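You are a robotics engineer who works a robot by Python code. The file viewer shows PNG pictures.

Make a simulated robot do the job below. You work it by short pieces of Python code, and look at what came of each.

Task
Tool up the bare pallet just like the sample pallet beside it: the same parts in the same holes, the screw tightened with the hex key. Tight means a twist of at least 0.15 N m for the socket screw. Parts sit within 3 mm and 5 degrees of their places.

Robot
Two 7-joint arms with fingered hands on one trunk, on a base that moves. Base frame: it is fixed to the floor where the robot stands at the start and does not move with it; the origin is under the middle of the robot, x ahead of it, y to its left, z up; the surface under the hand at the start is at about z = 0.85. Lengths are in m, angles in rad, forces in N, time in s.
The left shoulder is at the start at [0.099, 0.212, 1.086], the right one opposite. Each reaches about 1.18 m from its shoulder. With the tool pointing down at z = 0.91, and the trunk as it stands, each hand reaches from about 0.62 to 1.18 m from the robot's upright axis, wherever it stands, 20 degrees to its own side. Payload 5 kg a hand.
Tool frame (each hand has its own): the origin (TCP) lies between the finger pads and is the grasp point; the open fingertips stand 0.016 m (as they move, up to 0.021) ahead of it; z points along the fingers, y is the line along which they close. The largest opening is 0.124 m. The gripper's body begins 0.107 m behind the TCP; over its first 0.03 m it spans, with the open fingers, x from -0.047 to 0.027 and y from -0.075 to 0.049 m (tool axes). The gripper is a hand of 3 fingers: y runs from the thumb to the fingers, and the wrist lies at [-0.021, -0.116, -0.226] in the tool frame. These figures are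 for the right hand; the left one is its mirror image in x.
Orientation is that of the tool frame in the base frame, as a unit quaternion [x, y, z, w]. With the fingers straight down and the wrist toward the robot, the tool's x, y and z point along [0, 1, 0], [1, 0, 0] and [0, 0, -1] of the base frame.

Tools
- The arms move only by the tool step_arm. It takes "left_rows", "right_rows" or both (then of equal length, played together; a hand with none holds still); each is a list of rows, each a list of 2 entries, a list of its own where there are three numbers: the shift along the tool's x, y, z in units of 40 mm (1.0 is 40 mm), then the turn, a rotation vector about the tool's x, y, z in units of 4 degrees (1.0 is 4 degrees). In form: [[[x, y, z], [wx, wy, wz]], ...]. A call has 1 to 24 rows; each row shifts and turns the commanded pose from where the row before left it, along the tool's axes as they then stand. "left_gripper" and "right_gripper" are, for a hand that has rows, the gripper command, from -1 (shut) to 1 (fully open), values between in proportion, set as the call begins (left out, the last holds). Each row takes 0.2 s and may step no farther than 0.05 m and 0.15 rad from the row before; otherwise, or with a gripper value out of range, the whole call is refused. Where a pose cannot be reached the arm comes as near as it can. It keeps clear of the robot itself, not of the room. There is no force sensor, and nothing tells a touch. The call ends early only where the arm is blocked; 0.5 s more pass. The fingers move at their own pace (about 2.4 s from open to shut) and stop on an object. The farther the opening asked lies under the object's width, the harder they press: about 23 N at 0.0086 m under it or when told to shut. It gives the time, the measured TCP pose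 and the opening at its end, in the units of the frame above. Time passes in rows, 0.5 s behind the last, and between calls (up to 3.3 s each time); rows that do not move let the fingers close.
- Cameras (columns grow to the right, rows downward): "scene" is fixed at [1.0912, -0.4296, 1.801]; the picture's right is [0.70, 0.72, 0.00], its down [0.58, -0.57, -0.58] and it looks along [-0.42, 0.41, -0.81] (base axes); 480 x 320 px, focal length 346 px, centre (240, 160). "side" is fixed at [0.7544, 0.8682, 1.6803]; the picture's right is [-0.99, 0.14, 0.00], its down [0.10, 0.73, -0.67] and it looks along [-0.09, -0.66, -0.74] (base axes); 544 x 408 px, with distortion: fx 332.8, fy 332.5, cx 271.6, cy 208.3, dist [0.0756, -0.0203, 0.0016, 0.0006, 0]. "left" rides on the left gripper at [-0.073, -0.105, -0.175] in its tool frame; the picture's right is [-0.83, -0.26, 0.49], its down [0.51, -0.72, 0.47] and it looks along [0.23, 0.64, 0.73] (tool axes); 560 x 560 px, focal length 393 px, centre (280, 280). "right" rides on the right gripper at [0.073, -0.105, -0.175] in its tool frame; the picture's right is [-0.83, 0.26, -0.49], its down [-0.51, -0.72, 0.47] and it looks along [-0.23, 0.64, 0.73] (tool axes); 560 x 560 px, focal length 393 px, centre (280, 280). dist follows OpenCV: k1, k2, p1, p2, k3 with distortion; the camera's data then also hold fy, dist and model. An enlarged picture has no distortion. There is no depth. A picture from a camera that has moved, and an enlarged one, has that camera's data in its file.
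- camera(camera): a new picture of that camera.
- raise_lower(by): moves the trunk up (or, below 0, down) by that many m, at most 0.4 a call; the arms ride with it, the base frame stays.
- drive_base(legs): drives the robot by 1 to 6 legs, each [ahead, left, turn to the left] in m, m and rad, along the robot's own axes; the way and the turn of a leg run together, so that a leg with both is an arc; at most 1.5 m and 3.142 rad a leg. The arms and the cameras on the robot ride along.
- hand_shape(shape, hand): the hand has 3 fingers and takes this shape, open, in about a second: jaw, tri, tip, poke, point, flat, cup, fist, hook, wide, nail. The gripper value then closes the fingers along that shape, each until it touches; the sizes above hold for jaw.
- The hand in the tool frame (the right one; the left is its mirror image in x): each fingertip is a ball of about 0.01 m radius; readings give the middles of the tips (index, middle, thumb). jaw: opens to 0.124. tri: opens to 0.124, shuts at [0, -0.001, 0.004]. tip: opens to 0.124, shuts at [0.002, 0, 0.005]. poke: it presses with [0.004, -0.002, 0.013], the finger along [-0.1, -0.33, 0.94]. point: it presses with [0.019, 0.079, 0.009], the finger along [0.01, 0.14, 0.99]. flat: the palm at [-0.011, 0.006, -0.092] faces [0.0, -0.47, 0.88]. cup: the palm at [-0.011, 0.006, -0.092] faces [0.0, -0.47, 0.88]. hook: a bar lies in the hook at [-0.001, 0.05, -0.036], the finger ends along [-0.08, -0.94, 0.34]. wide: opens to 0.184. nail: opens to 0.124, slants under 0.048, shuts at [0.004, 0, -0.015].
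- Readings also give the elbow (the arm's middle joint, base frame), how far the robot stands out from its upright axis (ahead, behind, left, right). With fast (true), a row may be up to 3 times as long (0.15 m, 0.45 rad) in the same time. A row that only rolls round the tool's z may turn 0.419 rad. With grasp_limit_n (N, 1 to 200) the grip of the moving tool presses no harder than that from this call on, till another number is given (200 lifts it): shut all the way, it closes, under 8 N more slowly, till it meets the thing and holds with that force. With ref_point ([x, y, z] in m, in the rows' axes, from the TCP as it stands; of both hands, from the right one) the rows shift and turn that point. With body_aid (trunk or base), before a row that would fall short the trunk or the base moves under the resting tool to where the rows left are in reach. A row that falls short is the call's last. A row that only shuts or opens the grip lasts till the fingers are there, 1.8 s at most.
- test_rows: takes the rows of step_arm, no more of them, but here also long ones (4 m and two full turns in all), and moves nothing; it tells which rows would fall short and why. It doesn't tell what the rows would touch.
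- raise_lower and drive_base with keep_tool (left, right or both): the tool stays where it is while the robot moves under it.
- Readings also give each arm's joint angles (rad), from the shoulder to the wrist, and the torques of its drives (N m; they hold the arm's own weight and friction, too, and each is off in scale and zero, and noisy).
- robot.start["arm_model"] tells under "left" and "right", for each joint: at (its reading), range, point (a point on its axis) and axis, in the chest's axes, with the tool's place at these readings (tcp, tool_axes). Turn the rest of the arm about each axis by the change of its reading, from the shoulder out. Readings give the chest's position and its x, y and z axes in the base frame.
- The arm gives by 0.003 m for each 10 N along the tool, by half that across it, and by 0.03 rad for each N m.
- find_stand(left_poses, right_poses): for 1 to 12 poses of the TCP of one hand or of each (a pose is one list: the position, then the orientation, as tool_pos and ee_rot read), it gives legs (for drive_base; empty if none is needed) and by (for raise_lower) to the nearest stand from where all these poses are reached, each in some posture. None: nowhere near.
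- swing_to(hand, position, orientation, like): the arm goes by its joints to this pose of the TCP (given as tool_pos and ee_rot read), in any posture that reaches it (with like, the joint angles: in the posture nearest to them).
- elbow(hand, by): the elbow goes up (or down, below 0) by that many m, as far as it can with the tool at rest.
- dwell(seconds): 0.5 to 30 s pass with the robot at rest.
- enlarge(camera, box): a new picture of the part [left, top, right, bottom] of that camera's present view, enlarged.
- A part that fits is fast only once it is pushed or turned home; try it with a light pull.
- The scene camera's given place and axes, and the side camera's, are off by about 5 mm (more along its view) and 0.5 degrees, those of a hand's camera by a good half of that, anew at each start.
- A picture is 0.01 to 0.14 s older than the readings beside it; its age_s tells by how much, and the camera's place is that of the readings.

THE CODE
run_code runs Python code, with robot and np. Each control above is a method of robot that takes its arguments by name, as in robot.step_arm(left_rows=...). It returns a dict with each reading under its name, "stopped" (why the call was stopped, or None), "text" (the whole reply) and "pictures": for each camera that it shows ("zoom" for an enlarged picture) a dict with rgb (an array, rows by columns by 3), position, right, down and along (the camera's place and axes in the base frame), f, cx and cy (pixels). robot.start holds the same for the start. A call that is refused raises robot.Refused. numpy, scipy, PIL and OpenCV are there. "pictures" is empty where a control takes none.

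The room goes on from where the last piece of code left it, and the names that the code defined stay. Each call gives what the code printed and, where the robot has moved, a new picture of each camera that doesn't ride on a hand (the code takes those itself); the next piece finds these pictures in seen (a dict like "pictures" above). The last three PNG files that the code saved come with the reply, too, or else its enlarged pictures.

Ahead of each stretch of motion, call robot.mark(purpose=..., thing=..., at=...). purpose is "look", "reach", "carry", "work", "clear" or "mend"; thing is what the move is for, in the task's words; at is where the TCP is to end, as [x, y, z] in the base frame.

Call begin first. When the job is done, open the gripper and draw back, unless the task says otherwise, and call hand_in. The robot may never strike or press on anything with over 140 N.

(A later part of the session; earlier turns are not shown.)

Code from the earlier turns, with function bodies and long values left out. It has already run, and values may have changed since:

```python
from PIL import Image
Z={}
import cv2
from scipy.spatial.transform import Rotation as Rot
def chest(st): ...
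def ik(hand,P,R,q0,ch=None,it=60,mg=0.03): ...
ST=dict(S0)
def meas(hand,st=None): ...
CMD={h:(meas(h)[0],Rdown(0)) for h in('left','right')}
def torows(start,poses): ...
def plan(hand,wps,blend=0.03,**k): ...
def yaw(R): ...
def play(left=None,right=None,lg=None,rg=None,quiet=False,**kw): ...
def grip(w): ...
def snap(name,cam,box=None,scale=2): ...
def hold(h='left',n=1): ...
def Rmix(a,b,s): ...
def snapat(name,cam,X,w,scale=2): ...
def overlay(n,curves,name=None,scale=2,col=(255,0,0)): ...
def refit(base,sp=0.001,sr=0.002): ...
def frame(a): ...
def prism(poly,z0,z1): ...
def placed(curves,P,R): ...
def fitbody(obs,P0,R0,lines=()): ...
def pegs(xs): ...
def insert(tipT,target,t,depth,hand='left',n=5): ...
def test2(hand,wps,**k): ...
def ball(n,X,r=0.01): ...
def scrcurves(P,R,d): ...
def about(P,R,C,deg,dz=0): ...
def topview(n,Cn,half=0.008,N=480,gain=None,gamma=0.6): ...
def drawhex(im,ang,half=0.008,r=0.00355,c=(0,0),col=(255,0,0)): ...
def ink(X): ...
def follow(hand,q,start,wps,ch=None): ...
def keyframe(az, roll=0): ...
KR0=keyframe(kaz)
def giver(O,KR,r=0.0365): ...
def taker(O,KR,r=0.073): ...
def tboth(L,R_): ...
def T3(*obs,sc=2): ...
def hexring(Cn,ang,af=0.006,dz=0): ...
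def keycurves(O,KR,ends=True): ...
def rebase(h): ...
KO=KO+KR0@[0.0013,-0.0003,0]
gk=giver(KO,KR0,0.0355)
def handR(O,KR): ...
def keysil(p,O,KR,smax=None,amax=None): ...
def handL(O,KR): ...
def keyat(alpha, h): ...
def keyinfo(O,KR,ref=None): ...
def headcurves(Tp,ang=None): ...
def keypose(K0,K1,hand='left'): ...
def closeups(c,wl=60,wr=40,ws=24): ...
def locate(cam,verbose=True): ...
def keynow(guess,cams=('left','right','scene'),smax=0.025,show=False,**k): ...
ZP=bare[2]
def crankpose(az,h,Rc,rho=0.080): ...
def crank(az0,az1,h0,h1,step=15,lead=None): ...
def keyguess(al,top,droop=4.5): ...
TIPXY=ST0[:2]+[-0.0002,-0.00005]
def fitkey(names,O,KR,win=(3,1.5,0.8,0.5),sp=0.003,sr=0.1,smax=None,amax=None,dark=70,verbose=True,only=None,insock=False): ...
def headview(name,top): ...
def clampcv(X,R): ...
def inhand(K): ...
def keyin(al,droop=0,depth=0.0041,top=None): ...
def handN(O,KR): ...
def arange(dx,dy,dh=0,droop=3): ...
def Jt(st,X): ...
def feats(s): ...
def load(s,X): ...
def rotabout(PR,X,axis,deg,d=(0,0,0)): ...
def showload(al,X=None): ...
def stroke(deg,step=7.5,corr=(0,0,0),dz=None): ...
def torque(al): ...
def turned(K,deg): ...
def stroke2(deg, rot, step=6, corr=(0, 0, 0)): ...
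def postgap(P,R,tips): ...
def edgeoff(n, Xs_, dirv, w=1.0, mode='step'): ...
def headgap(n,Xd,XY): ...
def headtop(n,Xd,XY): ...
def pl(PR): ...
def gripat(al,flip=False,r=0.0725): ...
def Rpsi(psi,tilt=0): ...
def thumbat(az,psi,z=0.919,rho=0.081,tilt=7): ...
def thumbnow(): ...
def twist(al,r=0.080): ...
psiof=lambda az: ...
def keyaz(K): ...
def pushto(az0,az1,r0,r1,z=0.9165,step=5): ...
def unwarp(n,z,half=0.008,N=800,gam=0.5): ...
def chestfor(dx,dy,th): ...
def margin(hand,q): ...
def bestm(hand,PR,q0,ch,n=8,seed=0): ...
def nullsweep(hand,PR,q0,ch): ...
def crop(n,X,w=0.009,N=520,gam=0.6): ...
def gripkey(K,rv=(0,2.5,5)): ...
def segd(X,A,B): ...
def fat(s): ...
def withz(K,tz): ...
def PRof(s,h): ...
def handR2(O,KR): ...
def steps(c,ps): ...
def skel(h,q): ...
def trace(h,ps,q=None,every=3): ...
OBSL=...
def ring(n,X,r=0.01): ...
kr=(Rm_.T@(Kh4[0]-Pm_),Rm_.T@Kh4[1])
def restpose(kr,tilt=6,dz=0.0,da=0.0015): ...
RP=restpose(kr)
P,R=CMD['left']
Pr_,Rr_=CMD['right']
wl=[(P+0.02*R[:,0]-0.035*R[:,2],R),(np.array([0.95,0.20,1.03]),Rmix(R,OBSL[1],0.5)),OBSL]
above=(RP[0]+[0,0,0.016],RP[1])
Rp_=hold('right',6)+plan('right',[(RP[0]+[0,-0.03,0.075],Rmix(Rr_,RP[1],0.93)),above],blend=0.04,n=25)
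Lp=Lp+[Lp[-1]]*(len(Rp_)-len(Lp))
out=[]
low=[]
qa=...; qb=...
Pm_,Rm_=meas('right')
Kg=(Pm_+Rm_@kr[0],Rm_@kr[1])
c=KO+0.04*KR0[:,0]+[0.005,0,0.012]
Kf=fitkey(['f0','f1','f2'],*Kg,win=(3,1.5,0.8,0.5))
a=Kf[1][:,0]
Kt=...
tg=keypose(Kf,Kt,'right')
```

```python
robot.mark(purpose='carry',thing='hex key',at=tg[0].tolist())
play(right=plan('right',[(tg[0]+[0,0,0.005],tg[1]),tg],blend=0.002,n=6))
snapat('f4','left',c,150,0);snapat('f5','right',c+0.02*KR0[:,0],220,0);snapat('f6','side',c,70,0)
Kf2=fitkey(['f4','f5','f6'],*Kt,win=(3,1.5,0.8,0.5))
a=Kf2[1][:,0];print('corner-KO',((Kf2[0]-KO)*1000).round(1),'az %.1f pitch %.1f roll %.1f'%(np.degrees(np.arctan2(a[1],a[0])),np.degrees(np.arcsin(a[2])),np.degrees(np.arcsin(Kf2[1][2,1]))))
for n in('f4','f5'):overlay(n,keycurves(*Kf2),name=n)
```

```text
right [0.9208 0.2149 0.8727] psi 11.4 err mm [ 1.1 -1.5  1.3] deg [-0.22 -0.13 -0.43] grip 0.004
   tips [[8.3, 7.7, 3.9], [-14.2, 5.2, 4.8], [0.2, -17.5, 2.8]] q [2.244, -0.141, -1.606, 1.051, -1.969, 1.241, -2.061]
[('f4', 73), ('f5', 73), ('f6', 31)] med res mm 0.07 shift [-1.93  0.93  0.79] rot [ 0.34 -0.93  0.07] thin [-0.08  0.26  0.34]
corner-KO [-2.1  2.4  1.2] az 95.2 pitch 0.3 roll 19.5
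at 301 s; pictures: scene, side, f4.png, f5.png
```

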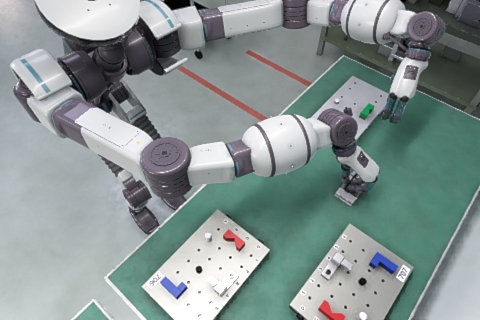

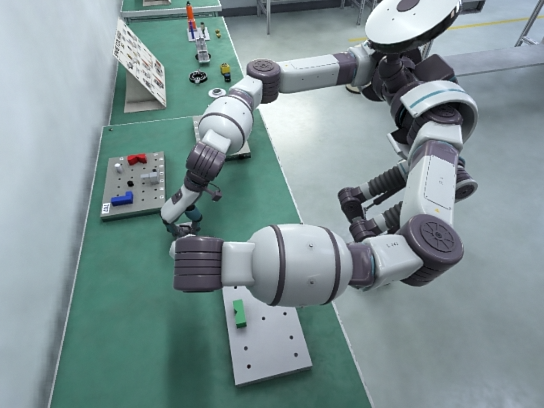

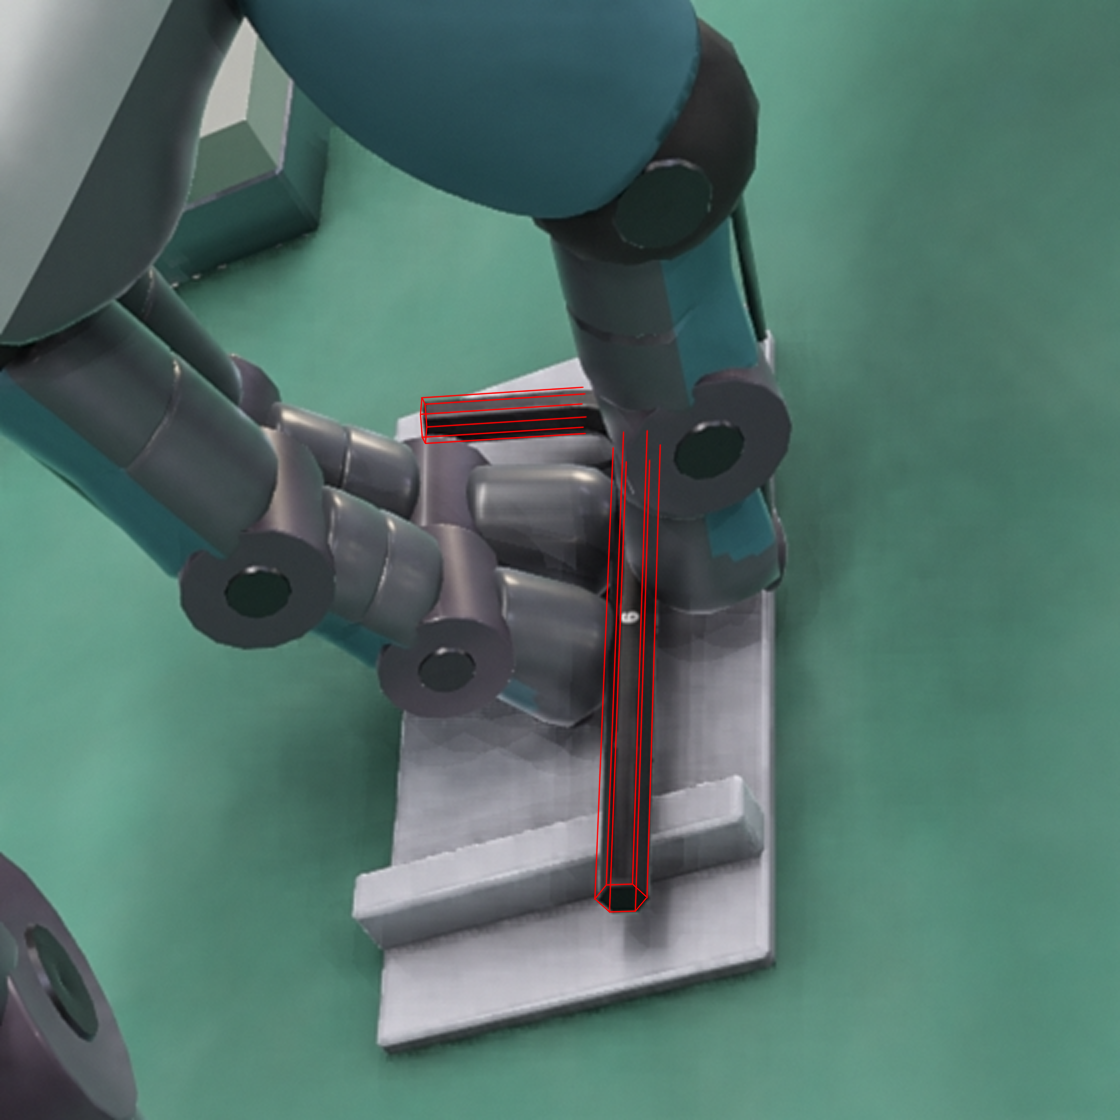

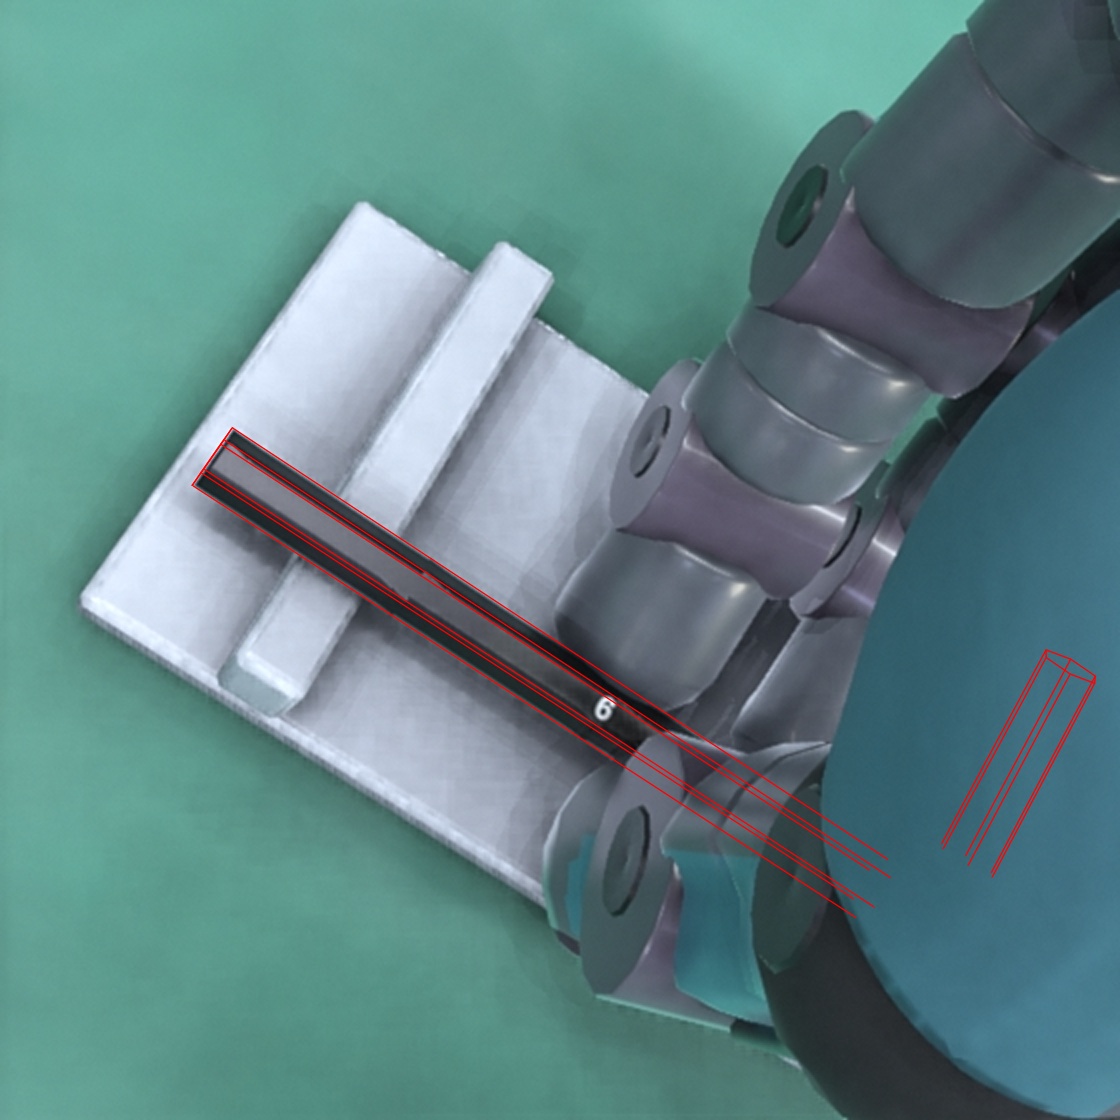

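```python
P,R=CMD['right']
robot.mark(purpose='clear',thing='hex key',at=(P+[0,0,0.045]).tolist())
play(right=hold('right',4)+plan('right',[(P+[0,0,0.045],R)],n=6),rg=grip(0.026))
snapat('f7','left',c,150,0);snapat('f8','right',c+0.01*KR0[:,0],240,0);snapat('f9','side',c,70,0)
Kf3=fitkey(['f7','f8','f9'],KO+[-0.001,0.002,0],KR0,win=(3,1.5,0.8,0.5))
a=Kf3[1][:,0];print('corner-KO',((Kf3[0]-KO)*1000).round(1),'az %.1f pitch %.1f roll %.1f'%(np.degrees(np.arctan2(a[1],a[0])),np.degrees(np.arcsin(a[2])),np.degrees(np.arcsin(Kf3[1][2,1]))))
for n in('f7','f8'):overlay(n,keycurves(*Kf3),name=n)
```

```text
right [0.9228 0.2165 0.9176] psi 11.4 err mm [3.1 0.1 1.2] deg [-0.22 -0.13 -0.43] grip 0.0262
   tips [[8.5, 22.2, 5.0], [-16.0, 21.1, 5.3], [-0.3, -24.1, 2.5]] q [2.293, -0.145, -1.574, 1.037, -1.93, 1.279, -2.089]
[('f7', 110), ('f8', 97), ('f9', 26)] med res mm 0.08 shift [-0.45 -1.21 -1.83] rot [-0.01 -0.42  0.04] thin [ 0.12  0.13 -0.19]
corner-KO [-1.5  0.8 -1.8] az 95.5 pitch -0.1 roll 0.4
at 305 s; pictures: scene, side, f7.png, f8.png
```

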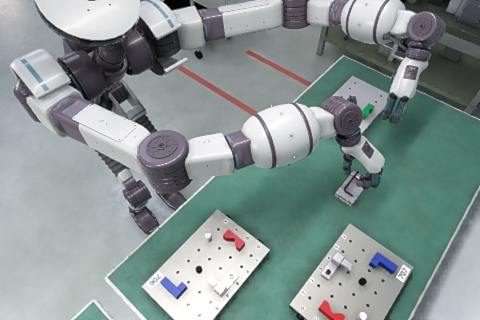

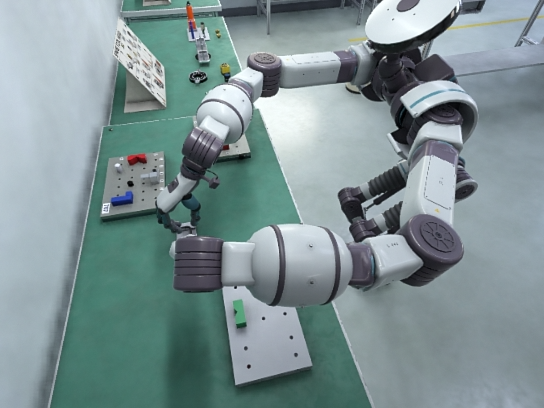

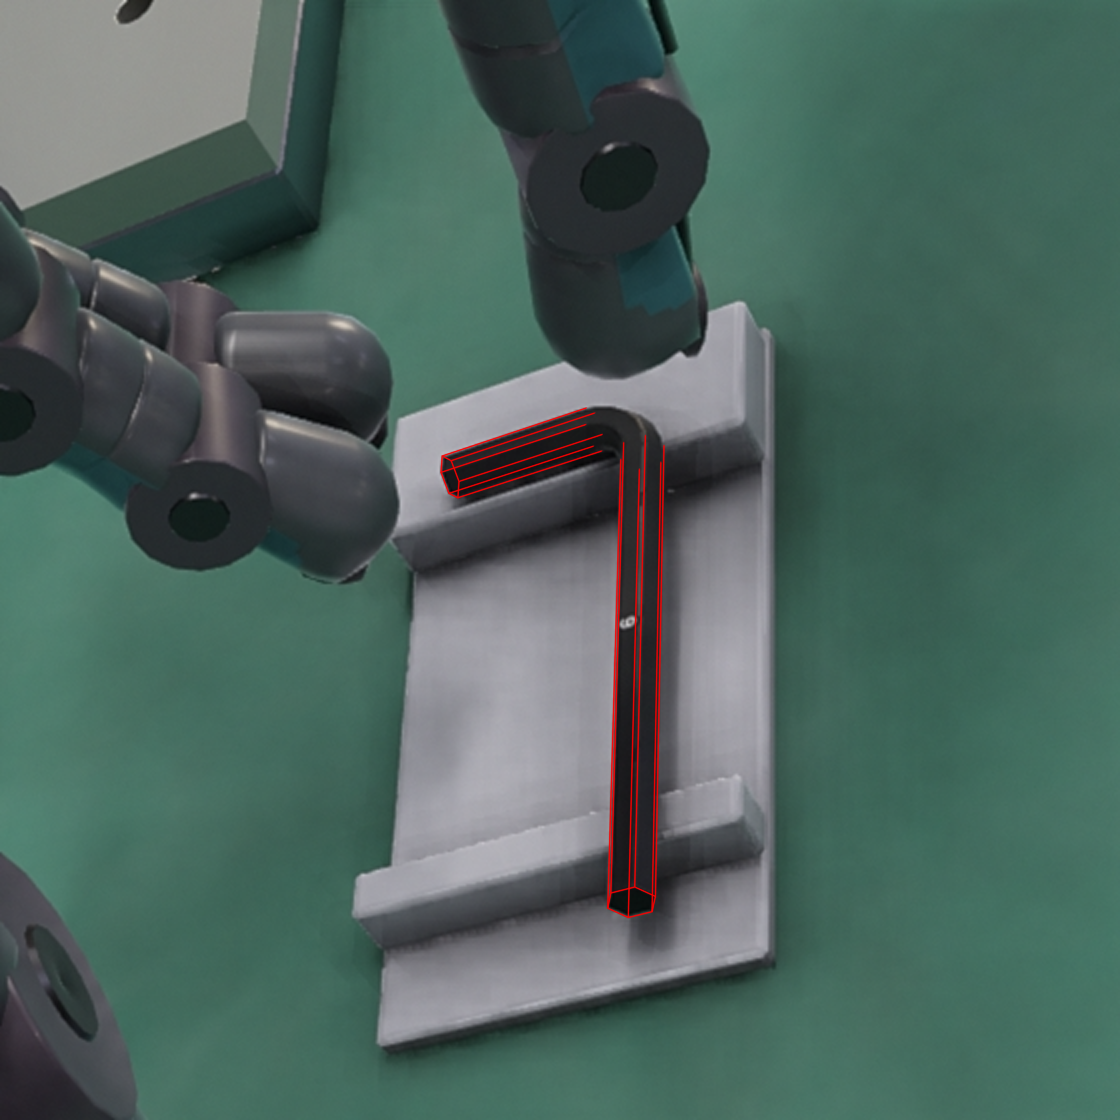

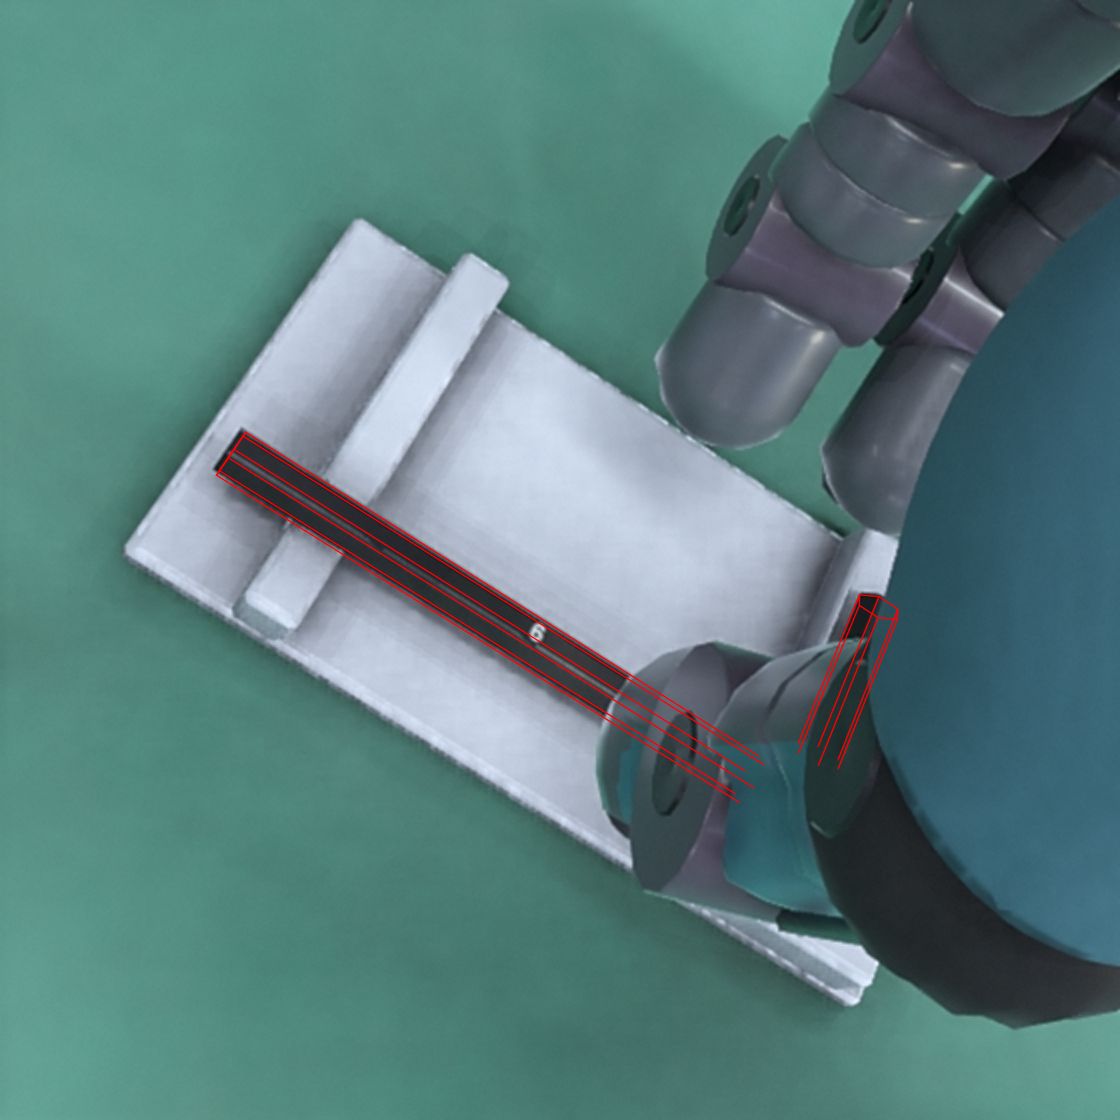

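```python
P,R=CMD['right'];Pl_,Rl_=CMD['left']
tr=(np.array([0.74,0.02,1.02]),Rpsi(0,10));tl=(np.array([0.76,0.45,1.04]),Rl_)
Rp_=plan('right',[(P+[-0.03,-0.03,0.05],Rmix(R,tr[1],0.2)),tr],blend=0.04,n=12);Lp=plan('left',[tl],n=12)
print(steps(CMD['left'],Lp),steps(CMD['right'],Rp_))
t=robot.test_rows(left_rows=torows(CMD['left'],Lp),right_rows=torows(CMD['right'],Rp_))['text'];print(t)
if t.startswith('every'):
    robot.mark(purpose='clear',thing='hex key',at=tr[0].tolist())
    play(left=Lp,right=Rp_,lg=1,rg=1)
    snap('z1','scene',[130,195,290,320],2);snap('z2','side',[90,100,270,235],2);snap('z3','scene',[275,210,440,320],2)
```

```text
(np.float64(0.0121), np.float64(0.0)) (np.float64(0.0293), np.float64(0.035))
every row is in reach
left fingertips at the last pose, as now bent (base frame): [[0.762, 0.425, 1.035], [0.782, 0.437, 1.035], [0.747, 0.471, 1.036]]
right fingertips at the last pose, as now bent (base frame): [[0.763, 0.03, 1.02], [0.763, 0.005, 1.02], [0.717, 0.021, 1.014]]
left [0.7582 0.4497 1.0397] psi -61.6 err mm [-1.8 -0.3 -0.3] deg [0.   0.   0.11] grip 0.1231
   tips [[-8.5, 69.1, 5.2], [16.7, 70.9, 4.8], [-0.1, -73.0, 2.3]] q [2.279, 1.358, -1.295, 1.422, 2.073, -1.546, -0.92]
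right [0.7409 0.021  1.0208] psi -0.3 err mm [0.9 1.  0.8] deg [ 0.1  -0.3  -0.24] grip 0.1209
   tips [[9.0, 70.8, 3.4], [-15.6, 72.2, 5.4], [0.0, -72.8, 2.3]] q [2.496, 0.309, -1.569, 2.028, -2.093, 1.644, -1.442]
at 308 s; pictures: scene, side, z1.png, z2.png, z3.png
```

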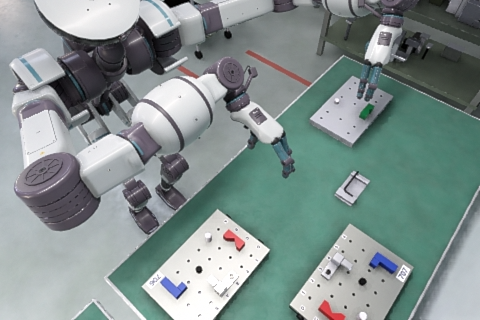

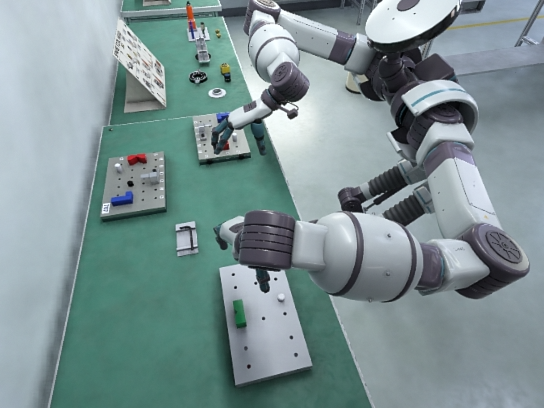

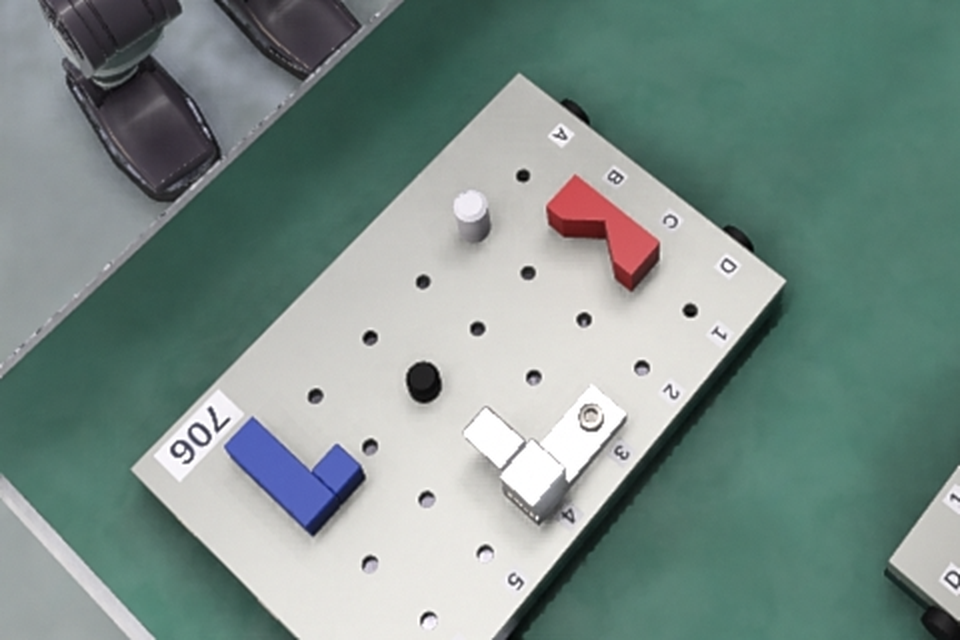

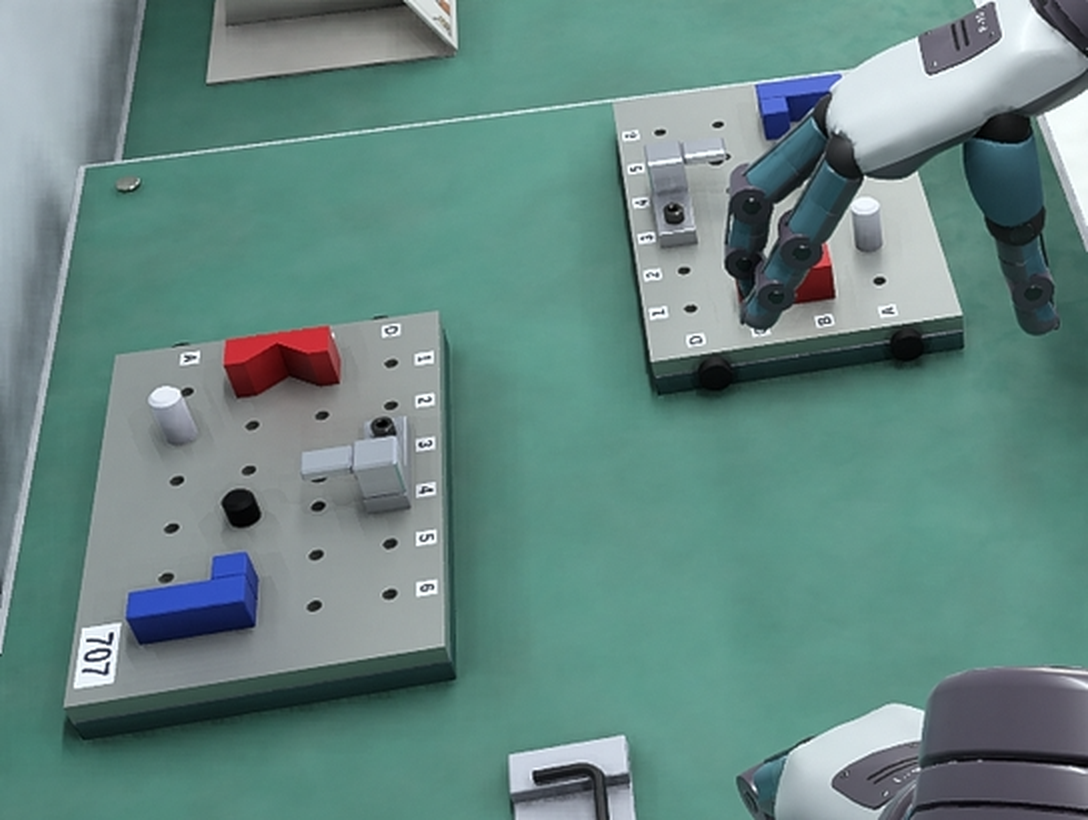

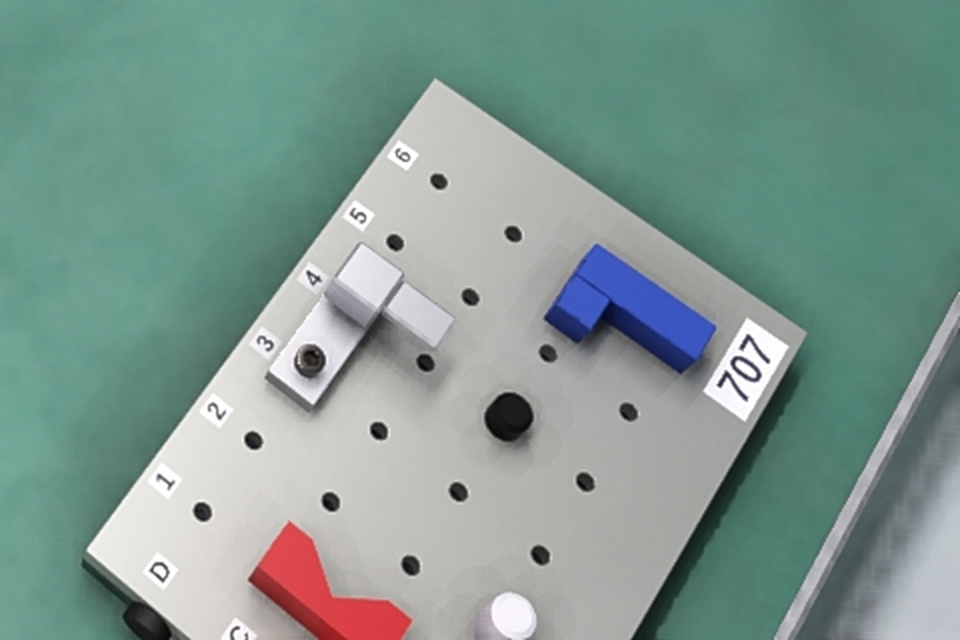

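```python
st=robot.start['pictures']
snap('z4','side',None,0);snap('z5','scene',None,0)
u8=lambda a:np.asarray(a).astype('uint8')
Image.fromarray(cv2.resize(np.hstack([u8(st['side']['rgb']),u8(Z['z4']['rgb'])]),None,fx=1.6,fy=1.6,interpolation=cv2.INTER_CUBIC)).save('cmp1.png')
Image.fromarray(cv2.resize(np.hstack([u8(st['scene']['rgb']),u8(Z['z5']['rgb'])]),None,fx=1.8,fy=1.8,interpolation=cv2.INTER_CUBIC)).save('cmp2.png')
snapat('z6','scene',np.r_[TIPXY,ZP+0.020],14,0);snapat('z7','side',np.r_[TIPXY,ZP+0.020],16,0)
im=np.hstack([unwarp('z6',ZP+0.020,gam=0.8),unwarp('z7',ZP+0.020,gam=0.6)]).copy()
for x0 in(400,1200):
    for k_ in range(6):
        t=np.radians(13+60*k_);cv2.line(im,(int(x0+200*np.cos(t)),int(400-200*np.sin(t))),(int(x0+250*np.cos(t)),int(400-250*np.sin(t))),(255,0,0),2)
Image.fromarray(im).save('cmp3.png')
```

```text
at 308 s; pictures: cmp1.png, cmp2.png, cmp3.png
```

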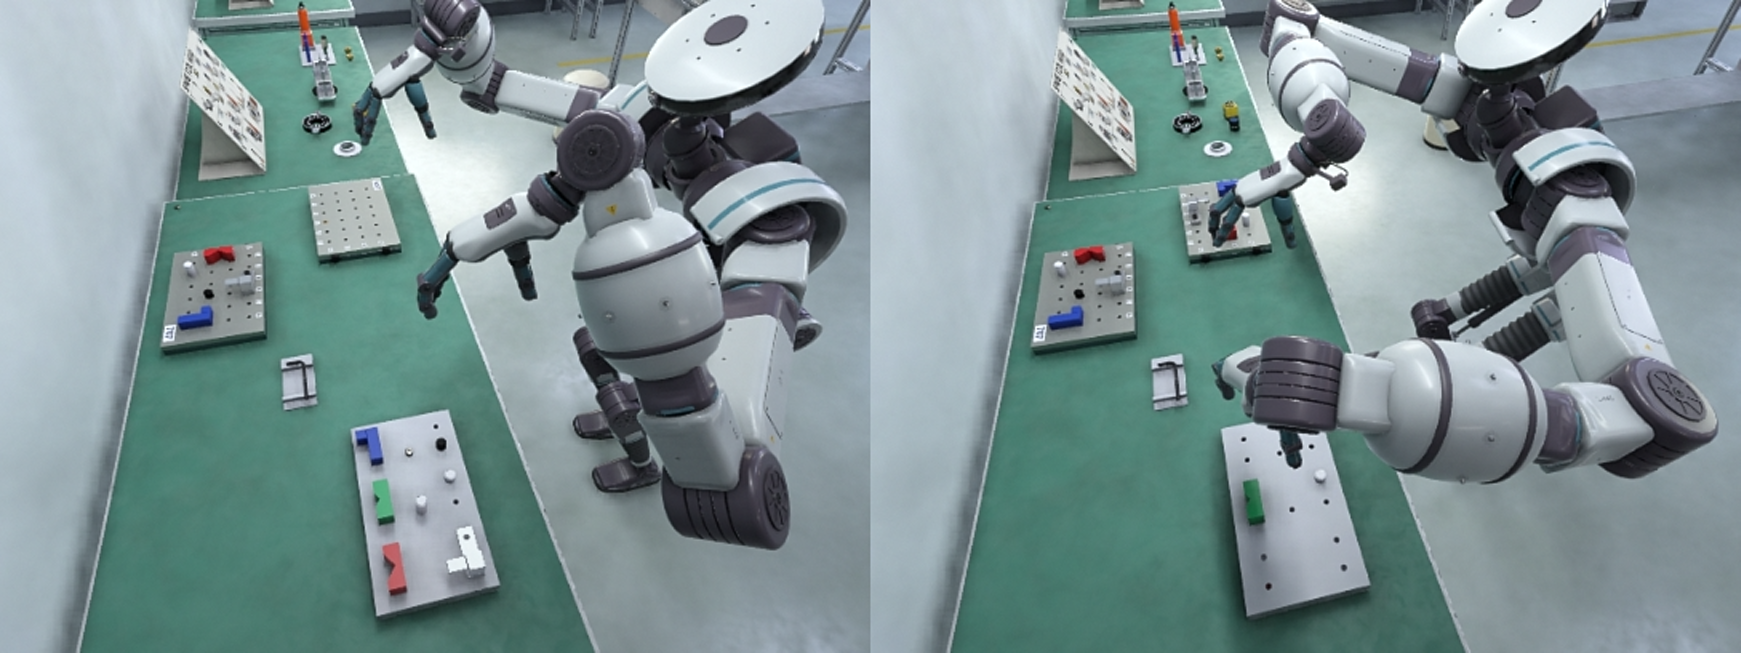

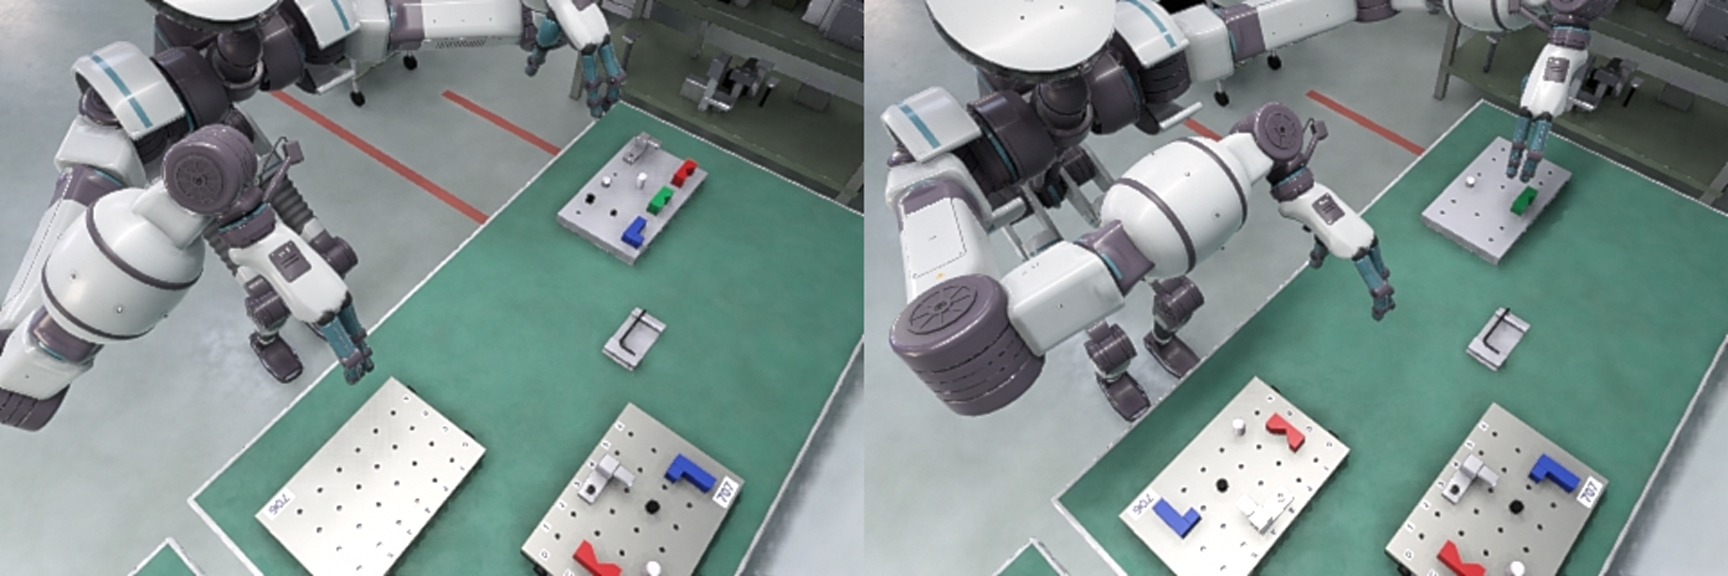

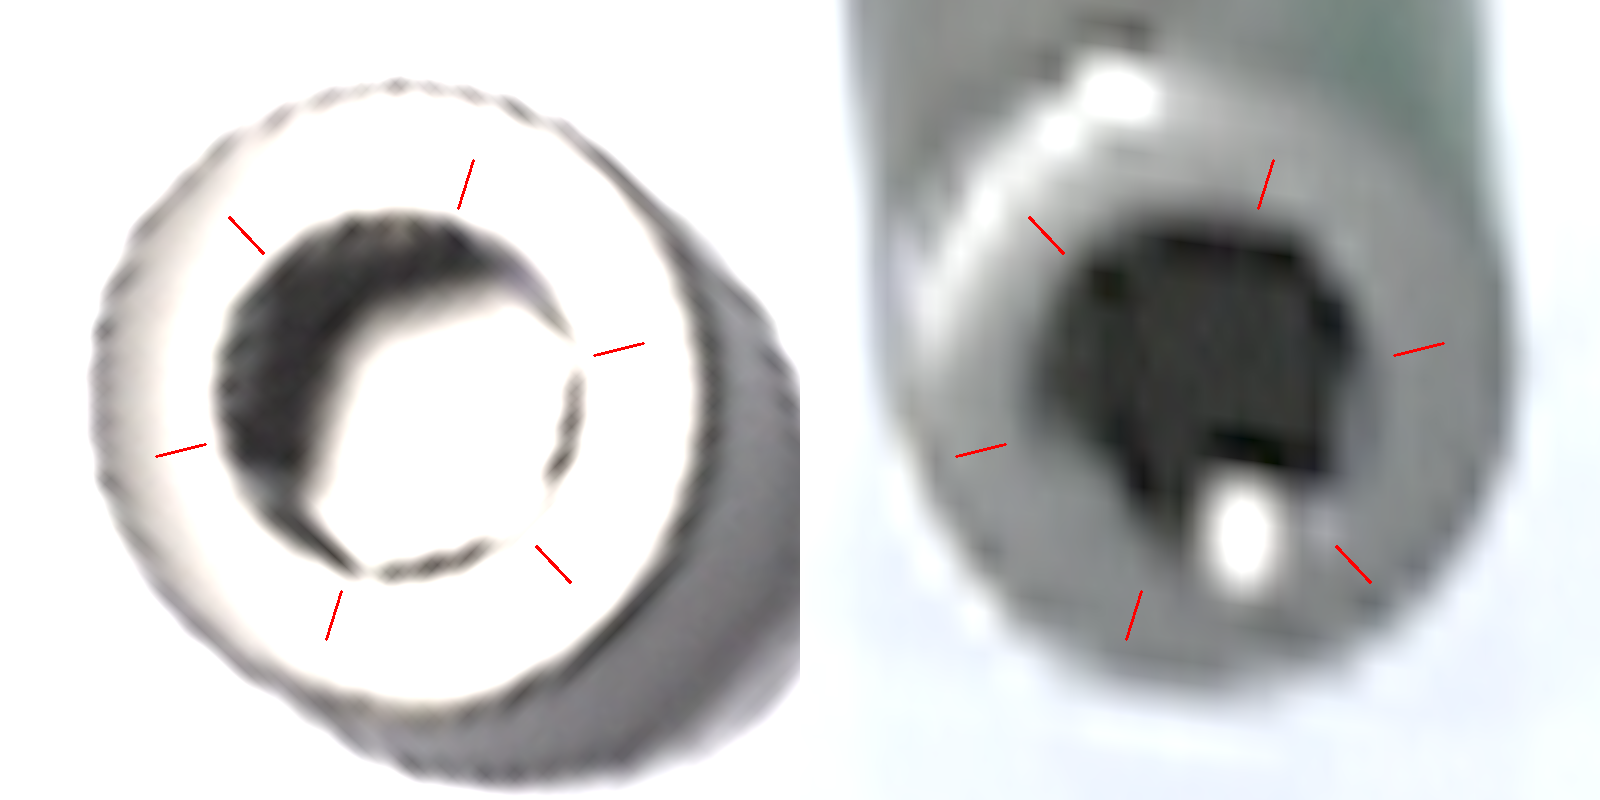

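Request:
hand_in()

```text
Handed in.
```

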